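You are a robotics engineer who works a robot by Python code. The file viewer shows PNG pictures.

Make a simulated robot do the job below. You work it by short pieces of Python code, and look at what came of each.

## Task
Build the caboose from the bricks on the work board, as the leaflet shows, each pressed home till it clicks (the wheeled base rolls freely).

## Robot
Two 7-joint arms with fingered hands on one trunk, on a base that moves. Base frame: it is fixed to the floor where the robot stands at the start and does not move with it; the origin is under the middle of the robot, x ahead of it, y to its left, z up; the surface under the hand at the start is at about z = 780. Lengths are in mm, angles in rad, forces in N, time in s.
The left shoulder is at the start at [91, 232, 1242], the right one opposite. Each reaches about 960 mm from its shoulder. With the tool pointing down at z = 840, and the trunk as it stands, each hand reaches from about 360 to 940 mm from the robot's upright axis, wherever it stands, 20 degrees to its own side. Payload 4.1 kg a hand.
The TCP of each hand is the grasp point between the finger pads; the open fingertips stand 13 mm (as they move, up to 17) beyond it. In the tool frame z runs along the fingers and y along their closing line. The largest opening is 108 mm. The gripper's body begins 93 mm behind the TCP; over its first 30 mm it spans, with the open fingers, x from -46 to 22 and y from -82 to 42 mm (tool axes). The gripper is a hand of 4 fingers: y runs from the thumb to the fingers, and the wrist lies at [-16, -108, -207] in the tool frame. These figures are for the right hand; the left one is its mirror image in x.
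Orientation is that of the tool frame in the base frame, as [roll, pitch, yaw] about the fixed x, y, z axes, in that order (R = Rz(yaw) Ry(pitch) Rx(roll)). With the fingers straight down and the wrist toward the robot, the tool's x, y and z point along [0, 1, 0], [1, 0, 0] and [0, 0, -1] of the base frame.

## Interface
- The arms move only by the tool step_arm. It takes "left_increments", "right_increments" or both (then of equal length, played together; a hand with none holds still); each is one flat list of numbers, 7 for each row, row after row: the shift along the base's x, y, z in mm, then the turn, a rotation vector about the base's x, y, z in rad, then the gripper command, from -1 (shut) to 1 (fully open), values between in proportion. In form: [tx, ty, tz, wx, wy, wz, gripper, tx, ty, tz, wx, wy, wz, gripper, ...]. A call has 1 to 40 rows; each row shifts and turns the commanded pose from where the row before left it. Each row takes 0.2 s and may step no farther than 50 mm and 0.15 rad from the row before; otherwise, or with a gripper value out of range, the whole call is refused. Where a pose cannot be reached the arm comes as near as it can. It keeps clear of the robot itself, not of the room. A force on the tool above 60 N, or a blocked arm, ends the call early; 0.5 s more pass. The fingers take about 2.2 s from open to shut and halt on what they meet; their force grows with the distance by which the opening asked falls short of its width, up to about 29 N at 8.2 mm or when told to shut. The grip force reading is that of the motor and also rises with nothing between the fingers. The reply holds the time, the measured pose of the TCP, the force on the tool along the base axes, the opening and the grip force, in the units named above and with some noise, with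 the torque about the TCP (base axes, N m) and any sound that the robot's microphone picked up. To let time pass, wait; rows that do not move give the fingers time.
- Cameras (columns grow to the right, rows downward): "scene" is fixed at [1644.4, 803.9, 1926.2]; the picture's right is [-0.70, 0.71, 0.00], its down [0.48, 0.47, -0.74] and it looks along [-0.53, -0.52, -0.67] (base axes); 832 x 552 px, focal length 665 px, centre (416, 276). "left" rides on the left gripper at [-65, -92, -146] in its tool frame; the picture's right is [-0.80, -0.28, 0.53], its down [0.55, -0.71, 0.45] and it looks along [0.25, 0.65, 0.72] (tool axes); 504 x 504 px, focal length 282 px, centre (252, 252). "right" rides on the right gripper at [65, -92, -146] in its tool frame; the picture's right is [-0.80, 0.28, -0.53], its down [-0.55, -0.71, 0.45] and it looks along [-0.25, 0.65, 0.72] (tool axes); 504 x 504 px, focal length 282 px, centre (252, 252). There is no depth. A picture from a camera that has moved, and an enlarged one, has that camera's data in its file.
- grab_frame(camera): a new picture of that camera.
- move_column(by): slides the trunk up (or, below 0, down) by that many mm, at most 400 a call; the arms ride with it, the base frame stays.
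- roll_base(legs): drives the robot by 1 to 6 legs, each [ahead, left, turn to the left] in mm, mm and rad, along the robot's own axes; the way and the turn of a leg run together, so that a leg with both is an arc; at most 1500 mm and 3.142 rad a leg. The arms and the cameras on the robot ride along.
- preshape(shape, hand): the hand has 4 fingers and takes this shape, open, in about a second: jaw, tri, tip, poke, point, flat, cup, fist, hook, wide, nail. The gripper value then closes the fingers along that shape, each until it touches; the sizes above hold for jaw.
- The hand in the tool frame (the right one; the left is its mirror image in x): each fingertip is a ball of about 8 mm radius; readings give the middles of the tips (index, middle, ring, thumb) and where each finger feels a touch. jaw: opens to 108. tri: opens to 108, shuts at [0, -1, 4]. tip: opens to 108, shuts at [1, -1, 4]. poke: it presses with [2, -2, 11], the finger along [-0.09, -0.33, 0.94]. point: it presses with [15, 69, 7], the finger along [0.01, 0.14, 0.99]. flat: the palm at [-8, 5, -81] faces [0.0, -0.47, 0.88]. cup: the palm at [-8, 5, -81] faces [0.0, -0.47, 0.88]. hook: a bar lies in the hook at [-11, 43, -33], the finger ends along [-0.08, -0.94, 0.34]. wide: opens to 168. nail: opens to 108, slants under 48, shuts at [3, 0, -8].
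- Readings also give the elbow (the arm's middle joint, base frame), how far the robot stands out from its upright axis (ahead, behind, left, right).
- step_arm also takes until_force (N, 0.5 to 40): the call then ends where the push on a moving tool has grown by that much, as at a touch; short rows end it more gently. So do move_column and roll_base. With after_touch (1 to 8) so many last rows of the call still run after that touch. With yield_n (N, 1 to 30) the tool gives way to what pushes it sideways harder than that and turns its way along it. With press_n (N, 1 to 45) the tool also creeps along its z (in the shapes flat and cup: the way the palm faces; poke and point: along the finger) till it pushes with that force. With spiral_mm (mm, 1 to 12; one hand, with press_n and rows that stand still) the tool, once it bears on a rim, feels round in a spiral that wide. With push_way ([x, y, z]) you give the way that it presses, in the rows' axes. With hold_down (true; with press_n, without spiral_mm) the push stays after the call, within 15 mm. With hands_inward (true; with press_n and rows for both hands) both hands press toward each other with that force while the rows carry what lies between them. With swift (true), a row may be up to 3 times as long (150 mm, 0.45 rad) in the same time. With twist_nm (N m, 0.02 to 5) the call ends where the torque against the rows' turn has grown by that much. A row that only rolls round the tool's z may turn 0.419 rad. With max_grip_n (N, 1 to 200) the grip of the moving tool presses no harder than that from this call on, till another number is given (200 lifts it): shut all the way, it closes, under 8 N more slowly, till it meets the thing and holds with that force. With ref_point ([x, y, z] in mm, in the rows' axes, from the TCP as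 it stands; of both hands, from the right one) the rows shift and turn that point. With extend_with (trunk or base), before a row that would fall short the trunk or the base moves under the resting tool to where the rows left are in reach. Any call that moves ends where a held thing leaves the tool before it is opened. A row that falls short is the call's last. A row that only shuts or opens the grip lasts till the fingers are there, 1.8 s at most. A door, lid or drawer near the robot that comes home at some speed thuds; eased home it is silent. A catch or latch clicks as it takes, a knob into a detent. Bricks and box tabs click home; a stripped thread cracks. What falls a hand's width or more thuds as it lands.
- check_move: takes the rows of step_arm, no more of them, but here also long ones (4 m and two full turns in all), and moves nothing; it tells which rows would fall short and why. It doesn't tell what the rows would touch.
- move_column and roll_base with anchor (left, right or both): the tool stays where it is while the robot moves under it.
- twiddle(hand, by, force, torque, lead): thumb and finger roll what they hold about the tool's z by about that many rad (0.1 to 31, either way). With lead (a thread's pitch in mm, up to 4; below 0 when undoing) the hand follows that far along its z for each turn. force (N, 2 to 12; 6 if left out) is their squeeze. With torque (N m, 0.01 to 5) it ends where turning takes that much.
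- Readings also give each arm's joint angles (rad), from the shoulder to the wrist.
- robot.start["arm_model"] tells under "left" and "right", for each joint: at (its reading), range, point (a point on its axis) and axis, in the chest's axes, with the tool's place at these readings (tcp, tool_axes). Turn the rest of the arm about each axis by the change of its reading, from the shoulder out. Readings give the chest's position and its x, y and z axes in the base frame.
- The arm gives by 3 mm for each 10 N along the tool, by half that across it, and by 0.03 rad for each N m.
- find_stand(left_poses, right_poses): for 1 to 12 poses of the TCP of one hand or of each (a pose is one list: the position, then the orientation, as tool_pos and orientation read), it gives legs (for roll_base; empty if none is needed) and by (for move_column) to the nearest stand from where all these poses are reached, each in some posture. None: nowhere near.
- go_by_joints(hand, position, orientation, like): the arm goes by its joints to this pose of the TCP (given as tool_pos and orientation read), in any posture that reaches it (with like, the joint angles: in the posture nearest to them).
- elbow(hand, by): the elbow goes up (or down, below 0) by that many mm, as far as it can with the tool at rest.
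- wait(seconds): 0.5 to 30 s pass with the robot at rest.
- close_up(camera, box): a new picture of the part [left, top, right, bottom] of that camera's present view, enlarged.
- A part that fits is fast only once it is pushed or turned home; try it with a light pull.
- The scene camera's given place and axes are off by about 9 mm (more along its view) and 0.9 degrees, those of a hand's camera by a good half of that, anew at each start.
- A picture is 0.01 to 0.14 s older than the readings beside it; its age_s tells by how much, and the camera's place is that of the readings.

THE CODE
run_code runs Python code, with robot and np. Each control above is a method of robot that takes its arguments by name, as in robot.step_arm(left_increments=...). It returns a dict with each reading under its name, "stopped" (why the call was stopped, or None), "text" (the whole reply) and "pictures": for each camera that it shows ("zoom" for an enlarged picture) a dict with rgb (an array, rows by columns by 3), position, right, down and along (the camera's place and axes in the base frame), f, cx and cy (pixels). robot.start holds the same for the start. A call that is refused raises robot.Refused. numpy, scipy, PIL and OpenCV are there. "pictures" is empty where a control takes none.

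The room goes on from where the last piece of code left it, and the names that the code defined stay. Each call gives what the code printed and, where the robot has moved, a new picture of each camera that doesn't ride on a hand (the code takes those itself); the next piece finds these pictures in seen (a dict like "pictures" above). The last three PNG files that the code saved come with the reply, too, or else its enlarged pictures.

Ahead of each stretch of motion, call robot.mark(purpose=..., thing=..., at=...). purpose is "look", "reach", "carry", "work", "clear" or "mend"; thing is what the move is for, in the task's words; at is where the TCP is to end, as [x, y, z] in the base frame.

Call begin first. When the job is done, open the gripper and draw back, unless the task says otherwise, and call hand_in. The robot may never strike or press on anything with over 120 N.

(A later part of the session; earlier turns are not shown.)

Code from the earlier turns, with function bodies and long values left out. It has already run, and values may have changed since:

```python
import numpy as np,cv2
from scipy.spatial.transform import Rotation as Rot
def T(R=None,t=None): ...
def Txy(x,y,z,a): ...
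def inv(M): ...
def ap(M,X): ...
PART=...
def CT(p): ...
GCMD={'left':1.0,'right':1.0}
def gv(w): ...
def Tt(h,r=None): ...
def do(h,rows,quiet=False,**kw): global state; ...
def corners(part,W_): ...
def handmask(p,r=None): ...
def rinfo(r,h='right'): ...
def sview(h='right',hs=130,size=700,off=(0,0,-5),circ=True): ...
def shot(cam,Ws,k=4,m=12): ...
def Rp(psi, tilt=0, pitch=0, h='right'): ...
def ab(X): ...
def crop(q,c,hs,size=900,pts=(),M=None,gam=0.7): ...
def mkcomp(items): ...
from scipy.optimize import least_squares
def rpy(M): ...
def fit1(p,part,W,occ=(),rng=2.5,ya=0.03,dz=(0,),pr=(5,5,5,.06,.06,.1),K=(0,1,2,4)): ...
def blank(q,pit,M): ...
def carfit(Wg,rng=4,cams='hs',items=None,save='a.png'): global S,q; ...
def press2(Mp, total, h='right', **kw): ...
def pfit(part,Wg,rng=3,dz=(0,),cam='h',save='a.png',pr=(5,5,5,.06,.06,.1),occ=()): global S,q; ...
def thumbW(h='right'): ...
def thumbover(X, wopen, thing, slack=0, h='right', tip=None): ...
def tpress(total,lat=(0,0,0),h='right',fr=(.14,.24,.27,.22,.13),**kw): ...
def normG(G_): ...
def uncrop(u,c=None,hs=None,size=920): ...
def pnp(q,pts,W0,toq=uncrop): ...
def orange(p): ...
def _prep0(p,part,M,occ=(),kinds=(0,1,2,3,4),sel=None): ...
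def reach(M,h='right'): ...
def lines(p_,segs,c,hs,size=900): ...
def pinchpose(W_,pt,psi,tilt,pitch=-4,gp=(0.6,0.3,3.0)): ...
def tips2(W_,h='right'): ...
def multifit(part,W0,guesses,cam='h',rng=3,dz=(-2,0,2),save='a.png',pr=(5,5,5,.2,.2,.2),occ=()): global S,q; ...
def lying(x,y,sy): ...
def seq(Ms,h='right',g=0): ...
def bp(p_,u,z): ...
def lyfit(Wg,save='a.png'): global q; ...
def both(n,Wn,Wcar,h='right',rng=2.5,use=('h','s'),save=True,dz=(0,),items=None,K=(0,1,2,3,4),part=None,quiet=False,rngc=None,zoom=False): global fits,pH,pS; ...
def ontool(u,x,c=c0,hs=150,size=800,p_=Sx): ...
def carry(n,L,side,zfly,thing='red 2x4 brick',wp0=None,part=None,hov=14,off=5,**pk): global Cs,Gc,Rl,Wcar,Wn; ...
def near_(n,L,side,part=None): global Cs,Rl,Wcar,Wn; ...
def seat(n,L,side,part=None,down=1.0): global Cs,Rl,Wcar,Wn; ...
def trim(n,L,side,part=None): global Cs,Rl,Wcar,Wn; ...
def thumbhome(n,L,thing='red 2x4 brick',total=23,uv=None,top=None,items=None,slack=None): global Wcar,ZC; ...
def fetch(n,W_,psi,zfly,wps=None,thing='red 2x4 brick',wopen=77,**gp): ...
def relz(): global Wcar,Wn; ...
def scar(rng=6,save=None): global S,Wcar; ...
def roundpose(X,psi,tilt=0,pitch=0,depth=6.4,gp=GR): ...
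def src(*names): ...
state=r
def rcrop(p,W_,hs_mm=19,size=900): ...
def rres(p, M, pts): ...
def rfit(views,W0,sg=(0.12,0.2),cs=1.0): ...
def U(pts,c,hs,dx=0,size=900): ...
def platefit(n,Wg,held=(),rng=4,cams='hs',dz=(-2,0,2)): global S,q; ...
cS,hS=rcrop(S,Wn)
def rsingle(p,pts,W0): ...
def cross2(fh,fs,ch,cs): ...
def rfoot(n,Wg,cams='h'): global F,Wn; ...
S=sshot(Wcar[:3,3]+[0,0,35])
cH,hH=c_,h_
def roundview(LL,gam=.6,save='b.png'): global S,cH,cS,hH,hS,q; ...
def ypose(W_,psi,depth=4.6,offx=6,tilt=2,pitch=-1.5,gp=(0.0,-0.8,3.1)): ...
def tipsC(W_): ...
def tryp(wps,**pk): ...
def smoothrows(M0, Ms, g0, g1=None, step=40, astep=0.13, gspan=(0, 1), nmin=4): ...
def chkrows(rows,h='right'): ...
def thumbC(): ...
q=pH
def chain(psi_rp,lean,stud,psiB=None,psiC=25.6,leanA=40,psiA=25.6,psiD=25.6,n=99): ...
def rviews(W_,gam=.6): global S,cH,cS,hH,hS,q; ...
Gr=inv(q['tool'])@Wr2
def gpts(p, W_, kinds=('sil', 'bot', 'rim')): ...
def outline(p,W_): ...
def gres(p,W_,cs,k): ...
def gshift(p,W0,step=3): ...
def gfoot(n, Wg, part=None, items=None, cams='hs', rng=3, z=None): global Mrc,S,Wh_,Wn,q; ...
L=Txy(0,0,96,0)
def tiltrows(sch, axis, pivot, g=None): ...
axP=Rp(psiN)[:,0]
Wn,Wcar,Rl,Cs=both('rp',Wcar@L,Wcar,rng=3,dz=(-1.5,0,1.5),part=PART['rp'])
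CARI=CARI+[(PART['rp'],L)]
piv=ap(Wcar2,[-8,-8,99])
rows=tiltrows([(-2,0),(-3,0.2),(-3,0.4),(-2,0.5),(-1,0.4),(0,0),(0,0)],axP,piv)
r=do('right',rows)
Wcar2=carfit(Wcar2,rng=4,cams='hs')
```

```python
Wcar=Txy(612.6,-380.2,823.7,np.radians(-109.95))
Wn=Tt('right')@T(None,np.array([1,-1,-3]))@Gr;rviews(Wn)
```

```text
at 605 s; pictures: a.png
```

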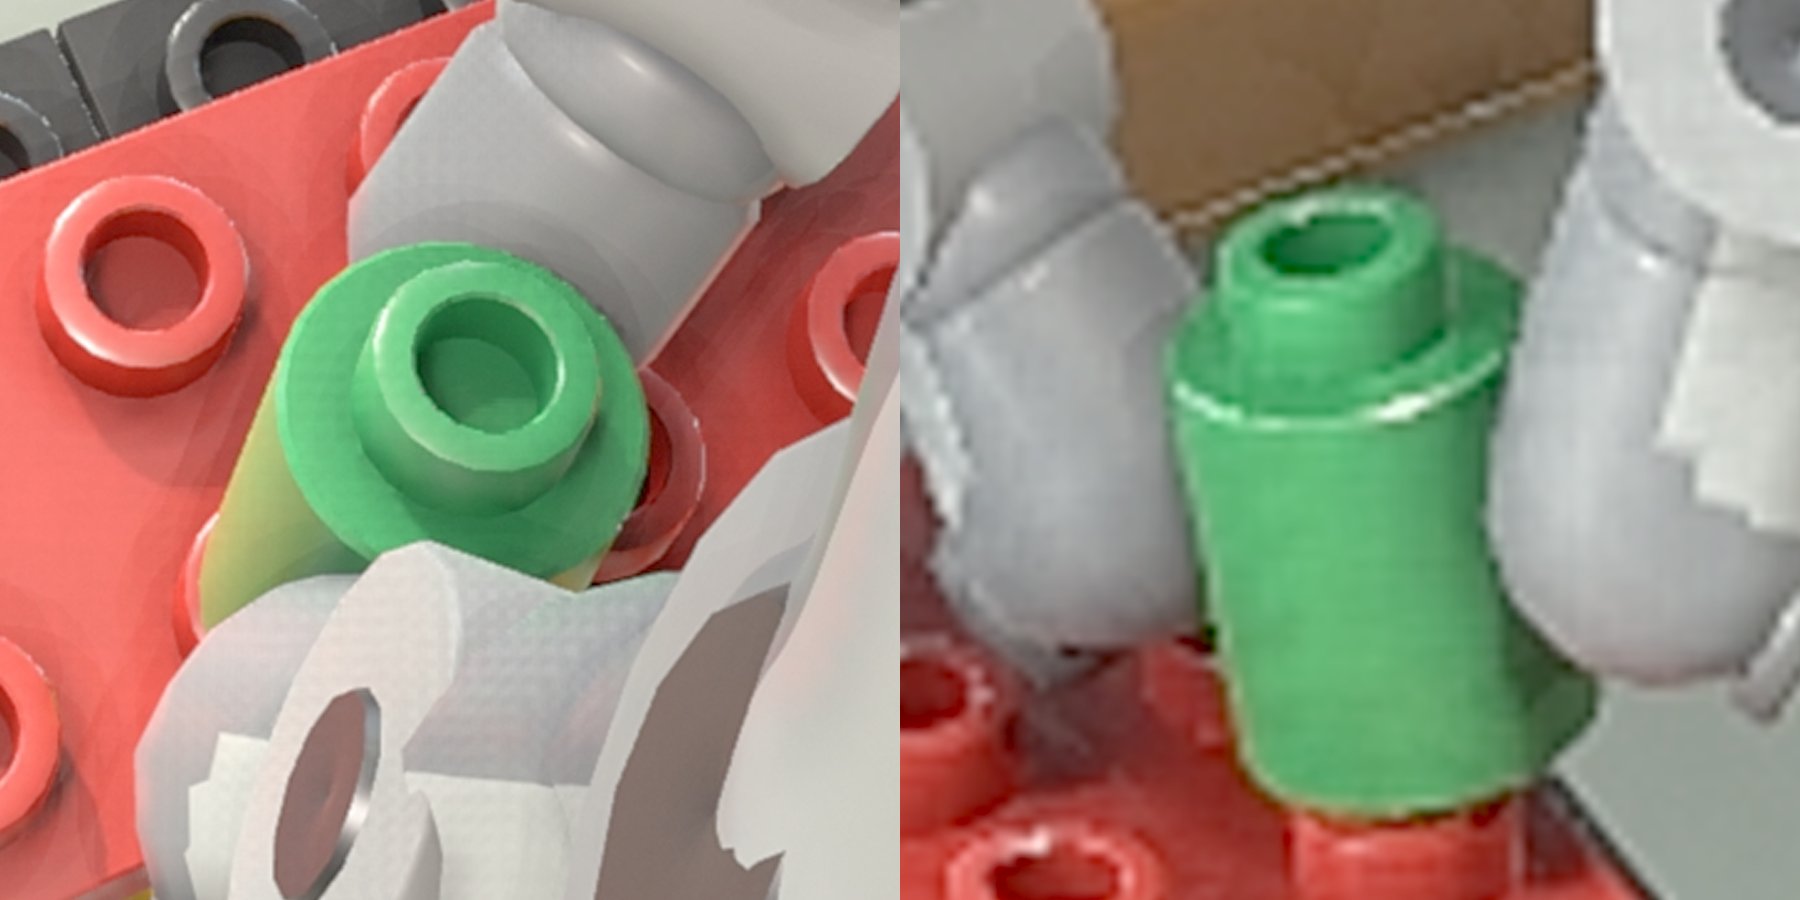

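```python
pH_=U(dict(hole=[(415,350),(435,310),(475,296),(530,315),(558,372),(540,418),(495,434),(440,408)],stop=[(372,345),(408,285),(465,261),(598,375),(570,440),(500,470),(420,442)],sbase=[(352,400),(390,480),(470,512),(540,497)],rim=[(273,400),(295,320),(355,261),(430,241),(300,490),(365,555),(650,435),(630,515)],sil=[(222,510),(245,455)],bot=[(198,590),(203,555)]),cH,hH)
pS_=U(dict(hole=[(1262,255),(1335,213),(1397,235),(1320,277)],rim=[(1168,365),(1290,430),(1420,412),(1215,415)],stop=[(1340,183),(1217,258),(1440,235)],sil=[(1195,520),(1220,650)],bot=[(1255,775),(1330,815),(1430,818),(1520,790),(1590,725)]),cS,hS,900)
Wr=rfit([(q,pH_)],Wn);Wr2=rfit([(q,pH_),(S,pS_)],Wn)
for W_ in(Wr,Wr2):print(np.round(W_[:3,2],3),tipsC(W_))
Mrc=inv(CT(q))@Wr2;Gr=inv(q['tool'])@Wr2;print('axis in tool',np.round(Gr[:3,2],3),np.round(Gr[:3,3],2))
def upright(psi,G_):
    # tool orientation with this yaw that stands the held round upright
    a=G_[:3,2]
    def res(x): return (Rp(psi,x[0],x[1])@a)[:2]
    x=least_squares(res,[0,0]).x;return Rp(psi,x[0],x[1]),x
def handcaps(tips=None):
    tips=np.array(state['right_fingertips']) if tips is None else np.array(tips);ti,tt=tips[0],tips[3];C=[]
    d=ti+[1,12,-13];k=np.array([7,ti[1]*.35+25,-36.]);C+=[('ix1',ti,d,8.5),('ix2',d,k,9.5),('ix3',k,[12,26,-72],10.5),('ixn',ti+[0,3,6],ti+[0,3,6],4.5)]
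    C+=[('mid',[-10,26,-72],[-10,31,-33],10),('mid2',[-10,31,-33],[-9,2,-36],9),('ring',[-31,22,-72],[-28,23,-37],10),('ring2',[-28,23,-37],[-27,-3,-41],9)]
    j=tt+[0,-10,-24];m=np.array([-1,tt[1]*.3-33,-55.]);C+=[('th1',tt,j,9),('th2',j,m,10.5),('th3',m,[-5,-45,-100],19),('thn',tt+[0,-5,4.5],tt+[0,-5,4.5],4.5)]
    C+=[('palm1',[8,10,-95],[8,-60,-150],24),('palm2',[-28,10,-95],[-28,-60,-150],24),('wrist',[-16,-108,-207],[-12,-75,-165],48),('cam',[65,-92,-146],[65,-105,-165],22)]
    return C
BOX=dict(roof=([-64,-32,64],[64,32,74.8]),wall=([-48,-32,6],[48,32,64]),deck=([-80,-32,0],[80,32,6.4]),chim=([32,-16,70],[48,0,94]),top=([-32,-16,70],[32,16,100.4]),board=([-400,-400,-60],[400,400,-32.3]))
for su in(-1,1):
    for sv in(-1,1):BOX['wh%d%d'%(su,sv)]=([su*49-18,min(sv*37,sv*56),-32],[su*49+18,max(sv*37,sv*56),4])
def clear(M,tips=None,n=6):
    A=inv(Wcar)@M;out=[]
    for nm,a,b,R_ in handcaps(tips):
        P=ap(A,np.linspace(np.array(a,float),np.array(b,float),10))
        for k,(lo,hi) in BOX.items():
            out.append((round(float(np.min(np.linalg.norm(np.maximum(np.maximum(np.array(lo)-P,P-np.array(hi)),0),axis=1))-R_),1),nm,k))
    return sorted(out)[:n]
for psi in(10,15,20,25,30):
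    R_,x=upright(psi,Gr);M=T(R_,ap(Wcar,[72,24,25.6])-R_@Gr[:3,3]);print(psi,np.round(x,1),clear(M),np.round(ap(inv(Wcar)@M,np.array(state['right_fingertips'])[[0,3]]),1).tolist())
```

```text
round [ 605.69 -374.84  943.77] [  5.64   6.11 -19.83] sd [0.33 0.37 0.83 0.51 0.69] scene off [0. 0. 0.] rms 1.0
round [ 605.72 -374.91  943.61] [  5.48   5.83 -19.85] sd [0.26 0.29 0.66 0.38 0.42] scene off [ 0.1 -0.1 -0. ] rms 0.92
[ 0.07 -0.13  0.99] [[9.6, -8.7, -8.4], [-9.6, 7.9, -6.8]]
[ 0.06 -0.12  0.99] [[9.5, -8.6, -8.3], [-9.7, 8.0, -6.6]]
axis in tool [ 0.33 -0.01 -0.94] [ 3.27 -2.17 -3.35]
10 [-19.5   0.8] [(2.3, 'ixn', 'deck'), (2.7, 'ix1', 'deck'), (3.1, 'ixn', 'wh11'), (3.6, 'th1', 'deck'), (4.0, 'thn', 'deck'), (5.0, 'ix1', 'wh11')] [[65.1, 34.8, 17.3], [79.3, 13.7, 19.0]]
15 [-19.5   0.8] [(1.7, 'ixn', 'deck'), (2.6, 'ix1', 'deck'), (3.3, 'ixn', 'wh11'), (3.6, 'th1', 'deck'), (4.1, 'thn', 'deck'), (5.1, 'ix1', 'wh11')] [[64.2, 34.1, 17.3], [80.1, 14.4, 19.0]]
20 [-19.5   0.8] [(1.2, 'ixn', 'deck'), (2.5, 'ix1', 'deck'), (3.6, 'ixn', 'wh11'), (3.7, 'th1', 'deck'), (4.5, 'thn', 'deck'), (5.3, 'ix1', 'wh11')] [[63.4, 33.4, 17.3], [80.9, 15.2, 19.0]]
25 [-19.5   0.8] [(0.9, 'ixn', 'deck'), (2.4, 'ix1', 'deck'), (3.7, 'th1', 'deck'), (4.0, 'ixn', 'wh11'), (4.5, 'ix1', 'wall'), (4.8, 'ix2', 'wall')] [[62.6, 32.6, 17.3], [81.7, 16.0, 19.0]]
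30 [-19.5   0.8] [(0.7, 'ixn', 'deck'), (2.4, 'ix1', 'deck'), (2.7, 'ix2', 'wall'), (2.8, 'ix1', 'wall'), (3.8, 'th1', 'deck'), (4.5, 'ixn', 'wh11')] [[61.9, 31.8, 17.3], [82.3, 16.9, 19.0]]
at 605 s; pictures: none, as the robot has not moved
```

```python
def pathclear(rows,G_=None,tips=None,skip=0):
    M=Tt('right').copy();out=[]
    for i,r_ in enumerate(rows):
        for k in range(3):
            M=T(Rot.from_rotvec(np.array(r_[3:6])/3).as_matrix()@M[:3,:3],M[:3,3]+np.array(r_[:3])/3);c=clear(M,tips,1)[0]
            if G_ is not None:
                P=ap(inv(Wcar)@M@G_,np.array([[0,0,-11.3],[0,0,-3.]]))
                c=min([c]+[(round(float(np.min(np.linalg.norm(np.maximum(np.maximum(np.array(lo)-P,P-np.array(hi)),0),axis=1))-9),1),'round',k_) for k_,(lo,hi) in BOX.items()])
            if k==0 or c<best:best=c
        out.append(best)
    return out[skip:]
R_,x=upright(17,Gr)
def rat(u,v,z,R_=R_): return T(R_,ap(Wcar,[u,v,z])-R_@Gr[:3,3])
M0=Tt('right');M1=rat(72.5,24.5,25.6+11.5)
Ms=[T(Rp(-58,-19.5,6),M0[:3,3]+[2,-6,22]),rat(62,30,140,Rp(-12,-19.5,1)),rat(95,44,95,Rp(13,-19.5,1)),rat(84,34,48),M1]
rows=smoothrows(M0,Ms,GCMD['right'],step=32);print(len(rows),chkrows(rows));pc_=pathclear(rows,Gr);print(pc_)
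if 'every row' in chkrows(rows) and min(c[0] for c in pc_[2:])>1.5:
    robot.mark(purpose='carry',thing='green round brick',at=[float(v) for v in M1[:3,3]])
    r=do('right',rows);rinfo(r);print(r['right_joint angles'],Tt('right')[:3,3]-M1[:3,3])
    ff=gfoot(None,Wcar,part=mkcomp(CARI),cams='h')
    sview('right',150,circ=False).save('b.png')
```

```text
15 every row is in reach
[(1.8, 'ixn', 'top'), (12.6, 'round', 'top'), (20.7, 'round', 'top'), (20.6, 'round', 'top'), (20.4, 'round', 'top'), (20.3, 'round', 'top'), (21.6, 'round', 'top'), (26.7, 'round', 'top'), (33.8, 'round', 'top'), (36.2, 'round', 'roof'), (29.7, 'round', 'roof'), (24.9, 'round', 'roof'), (17.4, 'ix1', 'roof'), (15.0, 'ix2', 'roof'), (7.6, 'ix1', 'wall')]
t=608.8 right pos [ 611.6 -457.   856.9] ori [-3.133, -0.343, 1.86] F [-0.3, -0.9, 0.3] Tq [0.0, 0.0, 0.0] w 12.2 gf 13.8 | stop: None ['stops so far: 1, the hardest at 68 N']
['right_fingertips: [[1.1, 10.7, 4.5], [-9.1, -3.0, -62.9], [-27.1, -5.0, -71.3], [-0.1, -14.6, 2.6]]', 'right_touch: [[0.8, 6.5, 4.1], -, -, [0.4, -9.2, 3.4]]']
[1.094, 1.749, -1.798, 1.904, 2.264, -0.122, -0.218] [-1.89  0.97  0.38]
  green shift [0.2 0.5] inl 0.15
  hand [70.41 23.23 17.43] inl 0.76 axis [ 0.01 -0.    1.  ]
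at 609 s; pictures: scene, a.png, b.png
```

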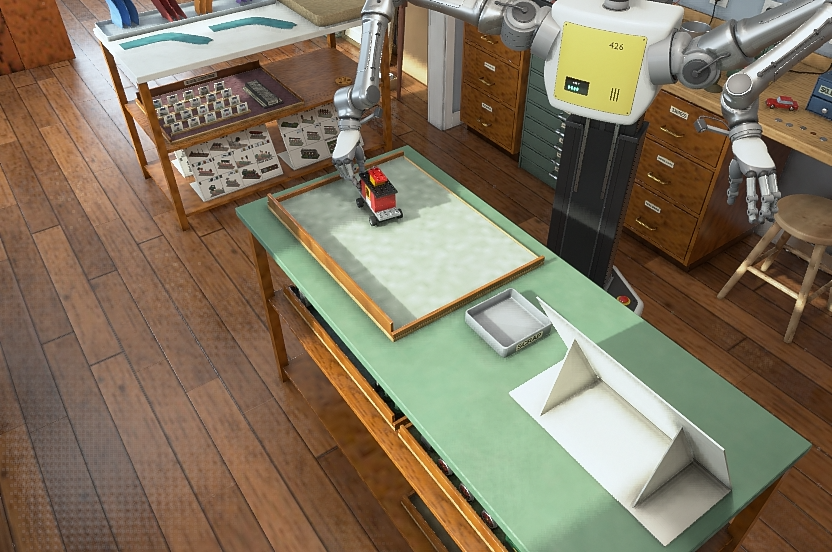

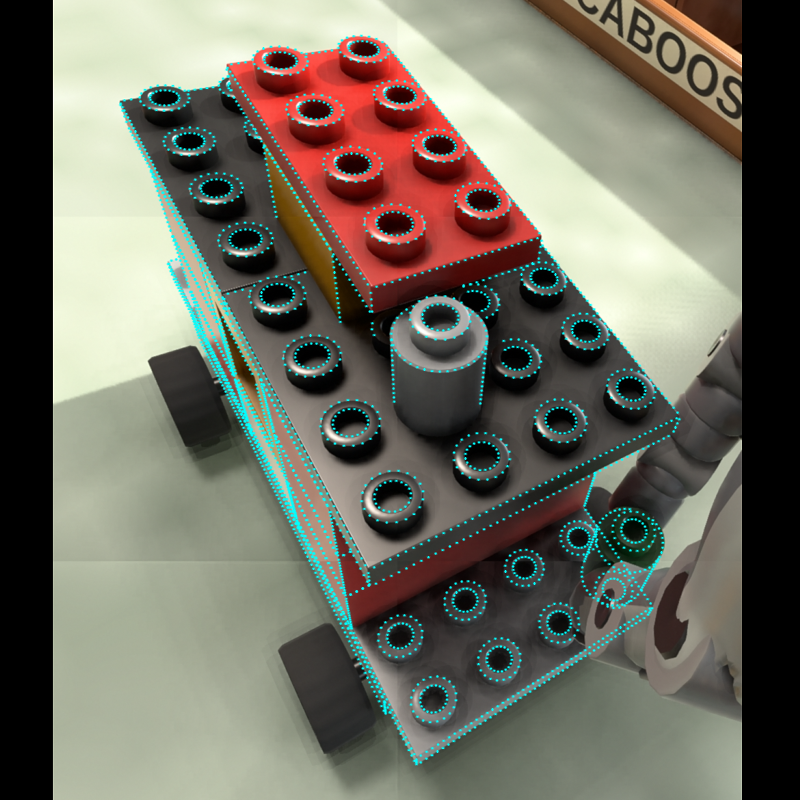

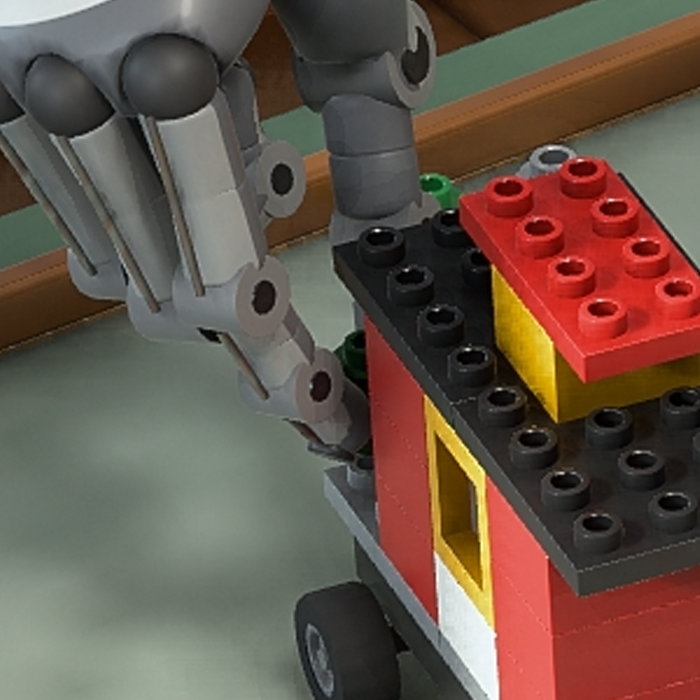

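```python
def cornerview(uv,gam=.45):
    global q,Wn,Wh_,cH,hH
    q=shot('right',[corners(p_,Wh_@L_) for p_,L_ in CARI],m=12);handmask(q);Wn=CT(q)@Mrc
    f=fit1(blank(q,[(PART['cB'],np.eye(4))],Mrc),mkcomp(CARI),Wh_,rng=4,dz=(-1.5,0,1.5),pr=(5,5,3,.03,.03,.1));Wh_=CT(q)@f['M']
    ft=ap(inv(Wh_)@Wn,[0,0,-19.2]);print('car',round(f['inl'],2),np.round(Wh_[:3,3],1),rpy(Wh_),'foot-seat',np.round(ft-[uv[0],uv[1],6.4],2),'axis',np.round((inv(Wh_)@Wn)[:3,2],3))
    q=shot('right',[corners(PART['cB'],Wn)],k=6,m=22);cH,hH=rcrop(q,Wn,hs_mm=30)
    pts=[([r_*np.cos(a),r_*np.sin(a),z],(0,255,255)) for a in np.linspace(0,6.28,30) for r_,z in((7.85,-.3),(7.85,-19.1),(2.8,4.4))]
    A=inv(Wn)@Wh_;sg=np.sign(uv[0])
    pts+=[(ap(A,[sg*u+2.8*np.cos(a),v+2.8*np.sin(a),10.8]),(255,0,255)) for a in np.linspace(0,6.28,14) for u in(56,72) for v in(-24,-8,8,24)]
    crop(q,cH,hH,pts=pts,M=Wn,gam=gam,size=1000).save('a.png');return ft-[uv[0],uv[1],6.4]
ft=cornerview((72,24))
```

```text
car 0.76 [ 612.2 -381.   823.3] [  -0.06   -0.11 -109.98] foot-seat [-1.98 -0.51 11.28] axis [ 0.01 -0.    1.  ]
at 609 s; pictures: a.png
```

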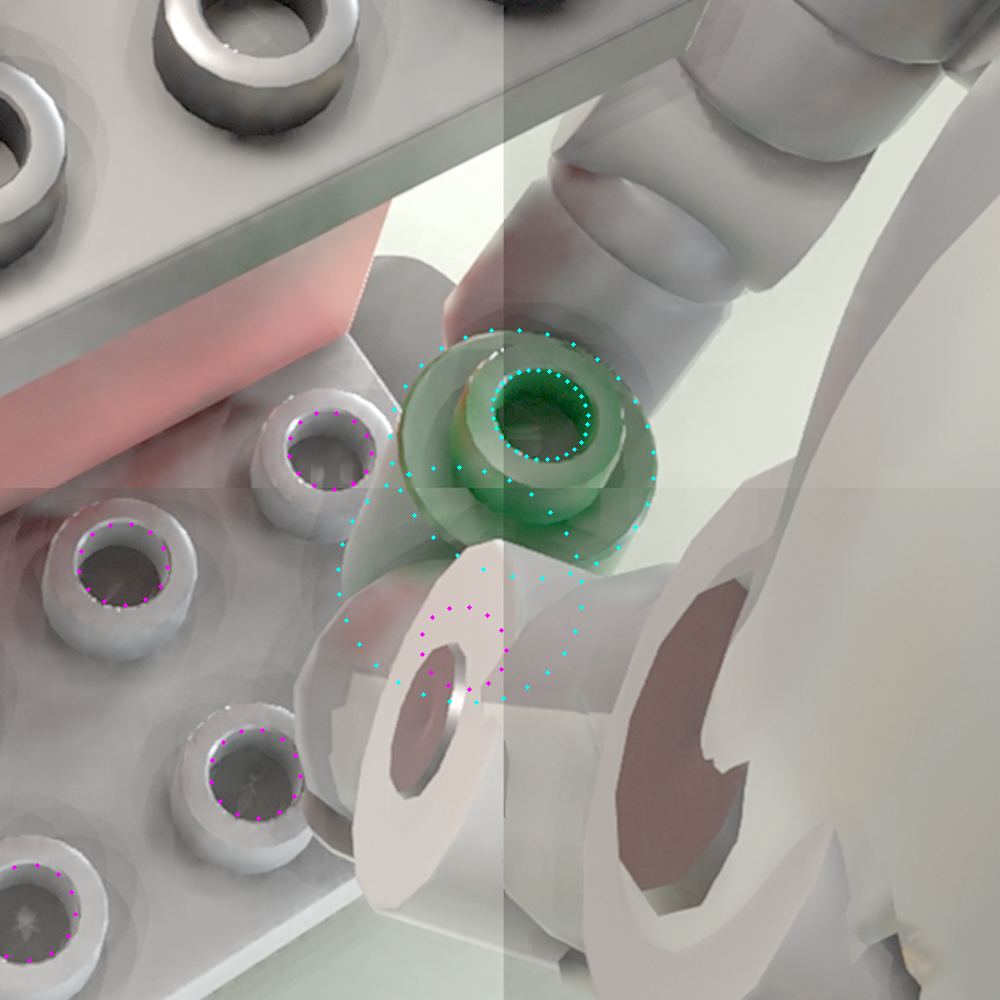

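```python
d=Wh_[:3,:3]@np.array([1.4,0.3,-5.2]);g=GCMD['right']
robot.mark(purpose='work',thing='green round brick',at=[float(v) for v in Tt('right')[:3,3]+d-[0,0,6]])
r=do('right',[list(d*k)+[0,0,0,g] for k in (.5,.35,.15)]);rinfo(r)
ft=cornerview((72,24))
```

```text
t=609.9 right pos [ 612.1 -457.9  851. ] ori [-3.133, -0.342, 1.86] F [0.2, -0.6, 1.0] Tq [-0.01, 0.02, -0.02] w 12.2 gf 14.1 | stop: None ['stops so far: 1, the hardest at 68 N']
['right_fingertips: [[1.1, 10.7, 4.5], [-9.1, -3.0, -62.9], [-27.1, -5.0, -71.3], [-0.1, -14.6, 2.6]]', 'right_touch: [[0.8, 6.3, 4.1], -, -, [0.1, -9.3, 2.7]]']
car 0.76 [ 612.7 -381.6  824.1] [   0.     -0.07 -109.96] foot-seat [-0.19 -0.1   5.6 ] axis [ 0.01 -0.    1.  ]
at 610 s; pictures: scene, a.png
```

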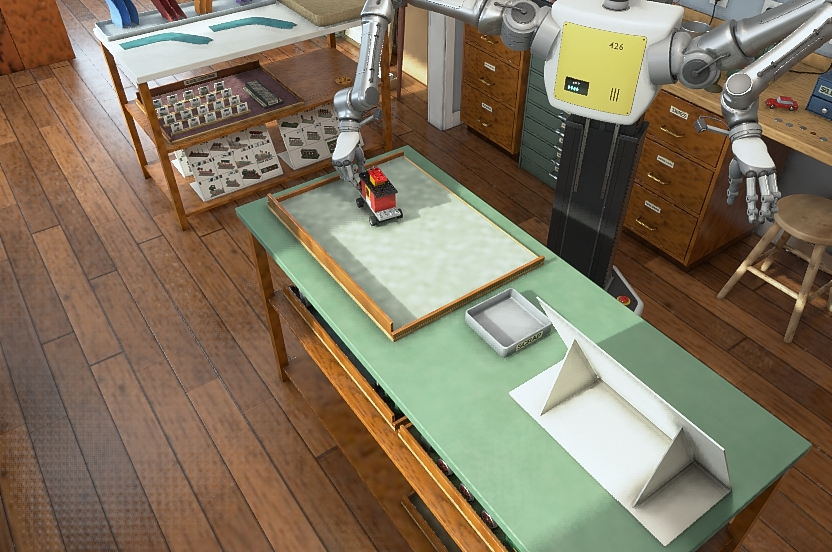

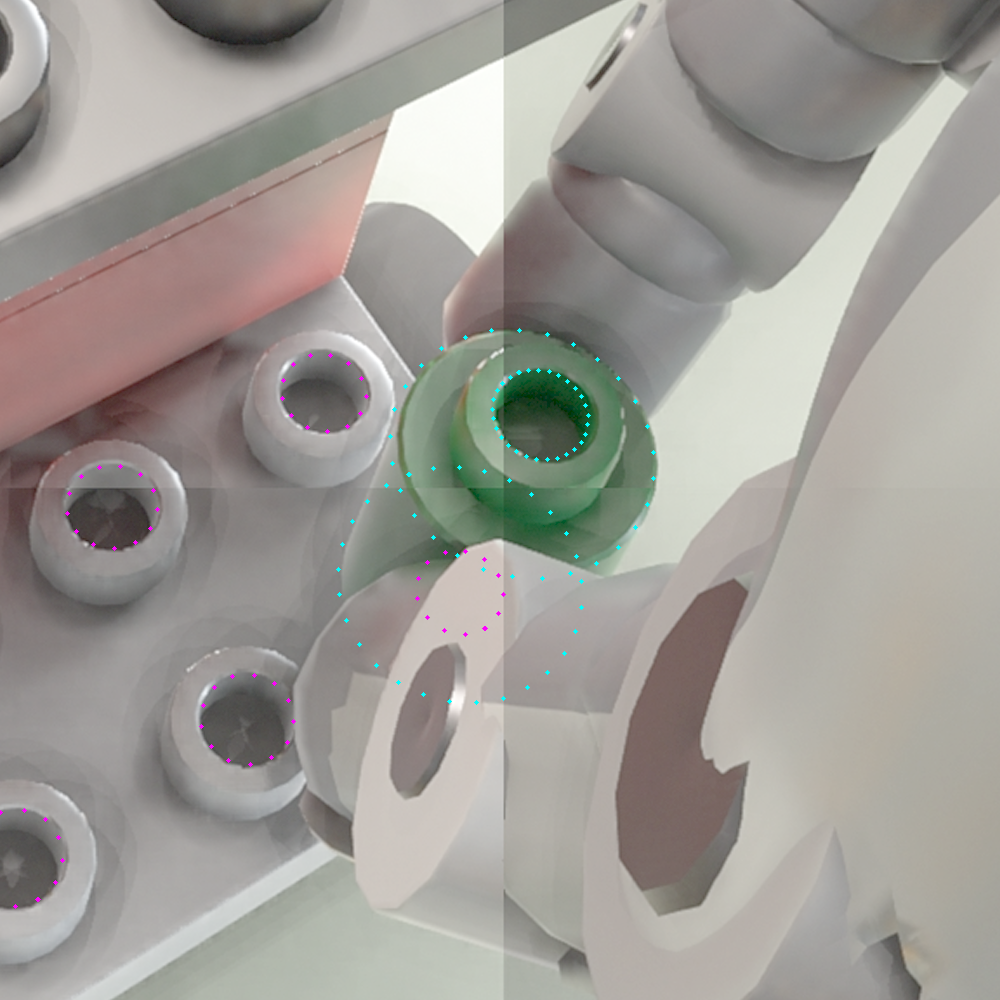

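```python
r=do('right',[[0,0,-z,0,0,0,g] for z in(1.5,1.7,1.3,0,0)]);rinfo(r)
ft=cornerview((72,24))
```

```text
t=611.1 right pos [ 613.5 -458.9  848.1] ori [-3.133, -0.342, 1.86] F [-0.4, -0.5, 2.9] Tq [0.02, 0.01, 0.01] w 11.8 gf 14.3 | stop: None ['stops so far: 1, the hardest at 68 N']
['right_mean force: [-0.55, 0.36, 2.94]', 'right_fingertips: [[1.1, 10.7, 4.5], [-9.1, -3.0, -62.9], [-27.1, -5.0, -71.3], [-0.1, -14.6, 2.6]]', 'right_touch: [[1.6, 6.6, 3.4], -, -, [-0.4, -9.3, 2.9]]']
car 0.77 [ 612.3 -381.6  823.8] [   0.03   -0.05 -110.04] foot-seat [-0.36  0.58  2.49] axis [ 0.01 -0.    1.  ]
at 611 s; pictures: scene, a.png
```

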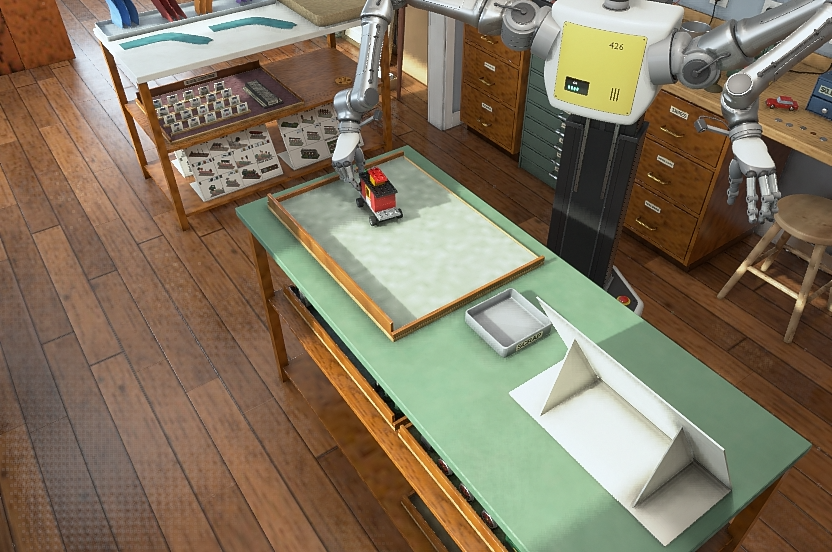

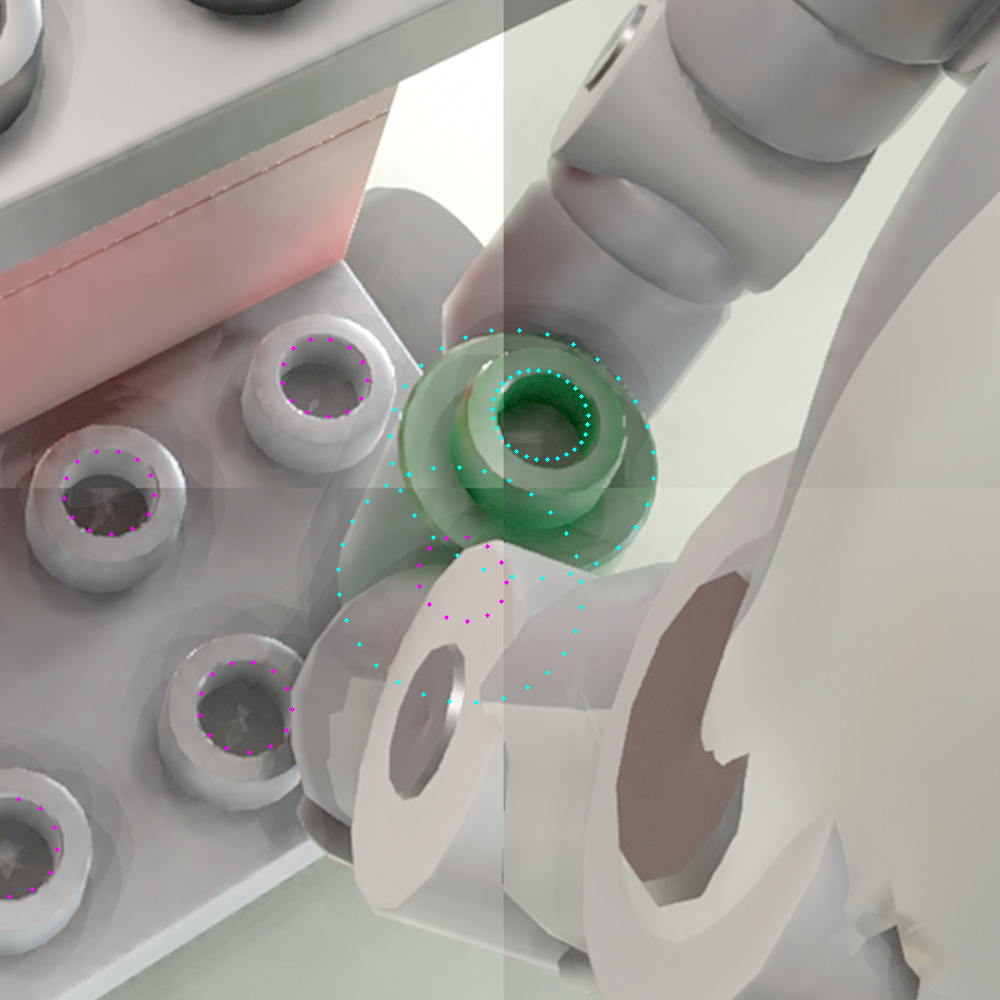

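```python
r=do('right',[[0,0,-z,0,0,0,g] for z in(1.1,1.1,0.8,0,0)]);rinfo(r)
ft=cornerview((72,24))
```

```text
t=612.2 right pos [ 612.1 -460.   845.7] ori [-3.131, -0.343, 1.859] F [0.4, -0.1, 2.9] Tq [0.01, 0.04, 0.03] w 11.8 gf 14.2 | stop: None ['stops so far: 1, the hardest at 68 N']
['right_mean force: [-0.45, 0.18, 2.47]', 'right_fingertips: [[1.1, 10.7, 4.5], [-9.1, -3.0, -62.9], [-27.1, -5.0, -71.3], [-0.1, -14.6, 2.6]]', 'right_touch: [[0.9, 6.1, 3.3], -, -, [-0.3, -9.3, 2.9]]']
car 0.76 [ 612.3 -381.7  823.2] [   0.01   -0.05 -110.03] foot-seat [-0.35  0.69  0.02] axis [ 0.01 -0.    1.  ]
at 612 s; pictures: scene, a.png
```

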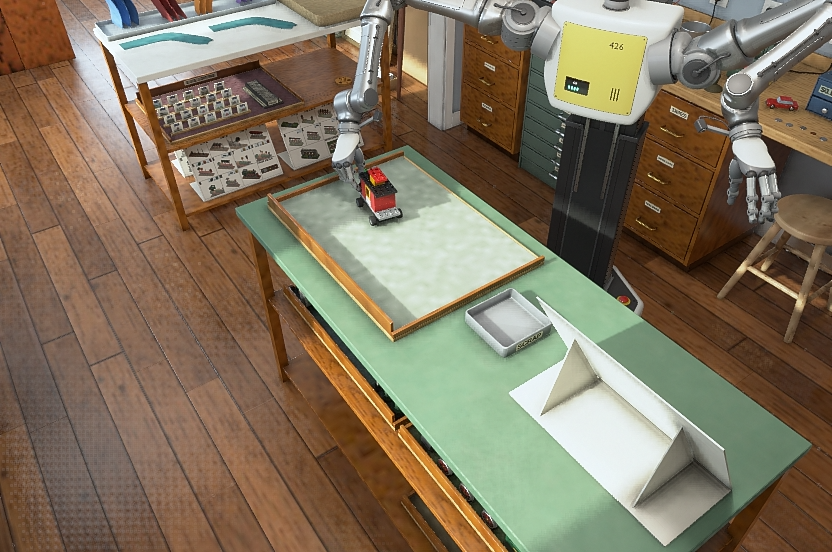

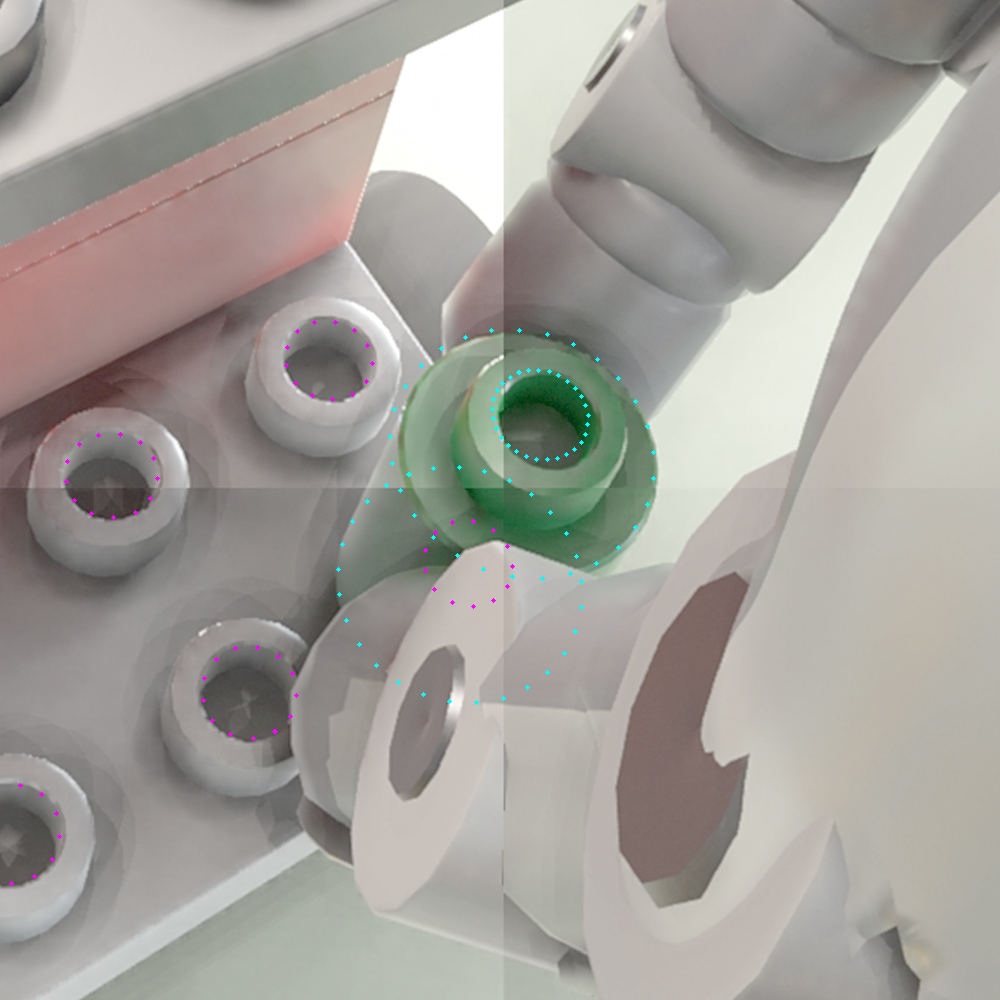

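```python
r=do('right',[[0,0,-z,0,0,0,g] for z in(0.6,0.5,0,0)]);rinfo(r)
ft=cornerview((72,24))
```

```text
t=613.1 right pos [ 611.7 -459.2  844.4] ori [-3.133, -0.343, 1.86] F [-1.4, -0.3, 3.2] Tq [0.0, -0.02, -0.01] w 11.9 gf 13.9 | stop: None ['heard: click', 'stops so far: 1, the hardest at 68 N']
['right_mean force: [-0.83, -0.01, 4.12]', 'right_fingertips: [[0.9, 10.8, 2.8], [-9.1, -3.0, -62.9], [-27.1, -5.0, -71.3], [-0.1, -14.6, 2.6]]', 'right_touch: [[1.4, 5.7, 2.9], -, -, [0.5, -9.4, 3.2]]']
car 0.77 [ 612.6 -382.7  823.5] [  -0.04   -0.17 -110.09] foot-seat [-0.58  0.57 -0.59] axis [ 0.01 -0.    1.  ]
at 613 s; pictures: scene, a.png
```

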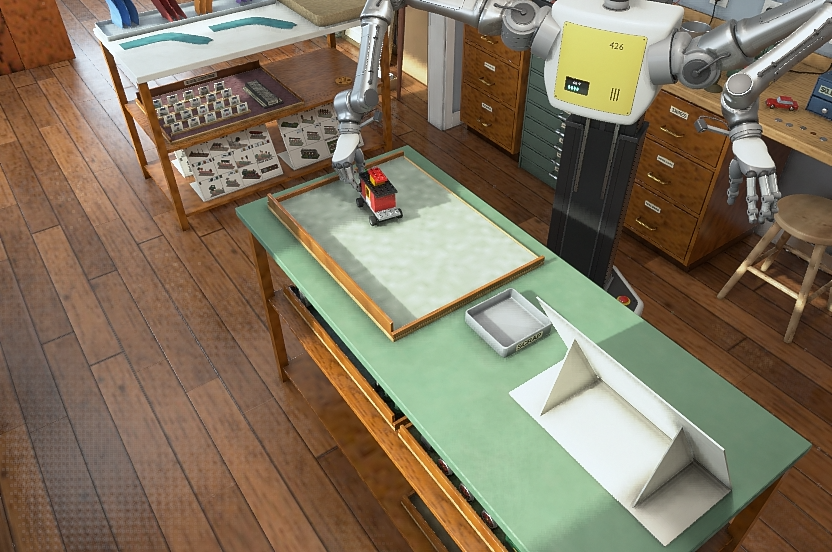

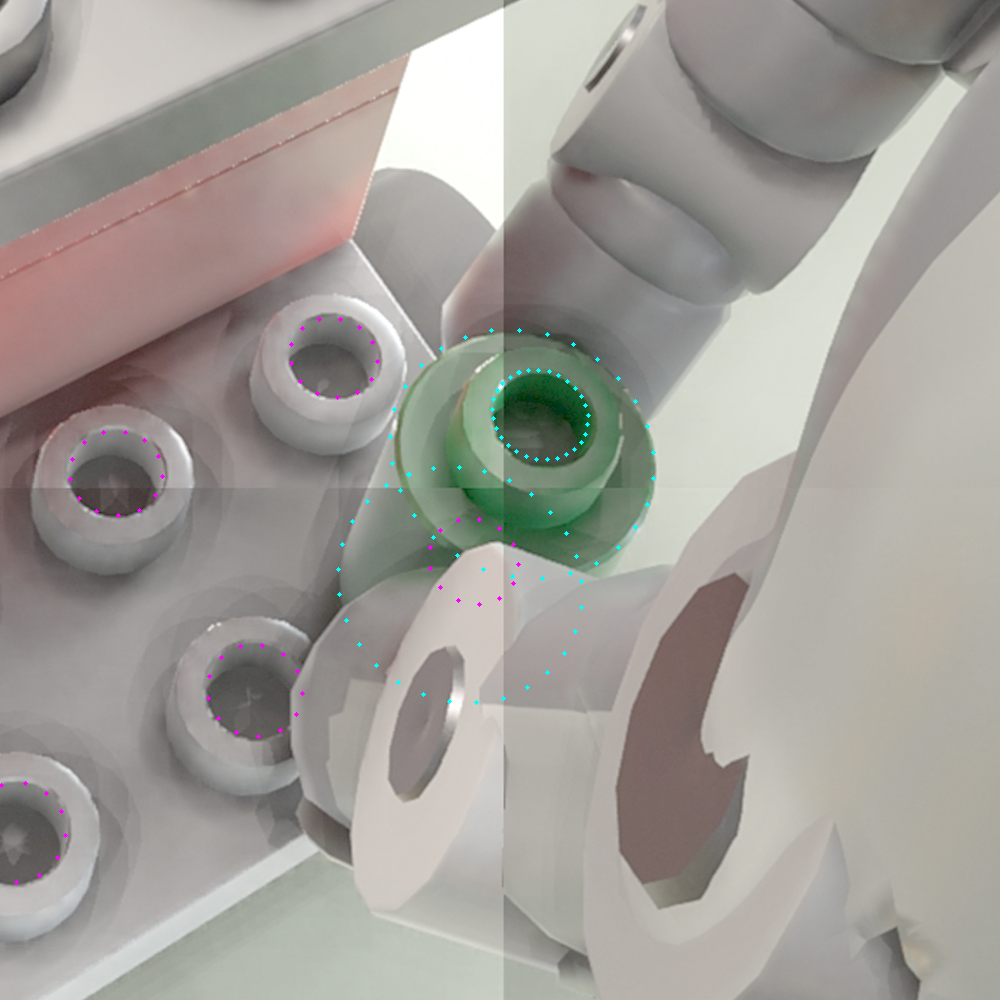

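```python
LcB=Txy(72,24,25.6,0)
robot.mark(purpose='clear',thing='green round brick',at=[float(v) for v in Tt('right')[:3,3]+[0,0,2]])
r=do('right',[[-0.4,0,1.2,0,0,0,g],[0,0,0,0,0,0,gv(17)],[0,0,0.8,0,0,0,gv(25)],[0,0,0,0,0,0,gv(25)]],max_grip_n=200);rinfo(r)
Wcar=carfit(Wh_,items=CARI+[(PART['cB'],LcB)],rng=3,cams='h',save='b.png')
q=shot('right',[corners(PART['cB'],Wcar@LcB)],k=6,m=22);cH,hH=rcrop(q,Wcar@LcB,hs_mm=30)
crop(q,cH,hH,pts=[([r_*np.cos(a),r_*np.sin(a),z],(0,255,255)) for a in np.linspace(0,6.28,30) for r_,z in((7.85,-.3),(7.85,-19.1),(2.8,4.4))],M=Wcar@LcB,gam=.45,size=1000).save('a.png')
print(tipsC(Wcar@LcB))
```

```text
t=615.1 right pos [ 611.6 -459.   844.1] ori [-3.133, -0.343, 1.86] F [-0.6, -0.4, 0.2] Tq [-0.03, 0.02, 0.05] w 26.1 gf 0.0 | stop: None ['stops so far: 1, the hardest at 68 N']
['right_fingertips: [[0.3, 21.0, 3.7], [-9.1, -4.6, -50.7], [-27.5, -7.0, -60.5], [-0.8, -20.7, 2.4]]']
h 2555 0.77 [ 612.3 -382.7  823.5] [  -0.03   -0.17 -110.28]
[[-14.3, 19.5, -8.5], [11.9, -12.9, -7.2]]
at 615 s; pictures: scene, b.png, a.png
```

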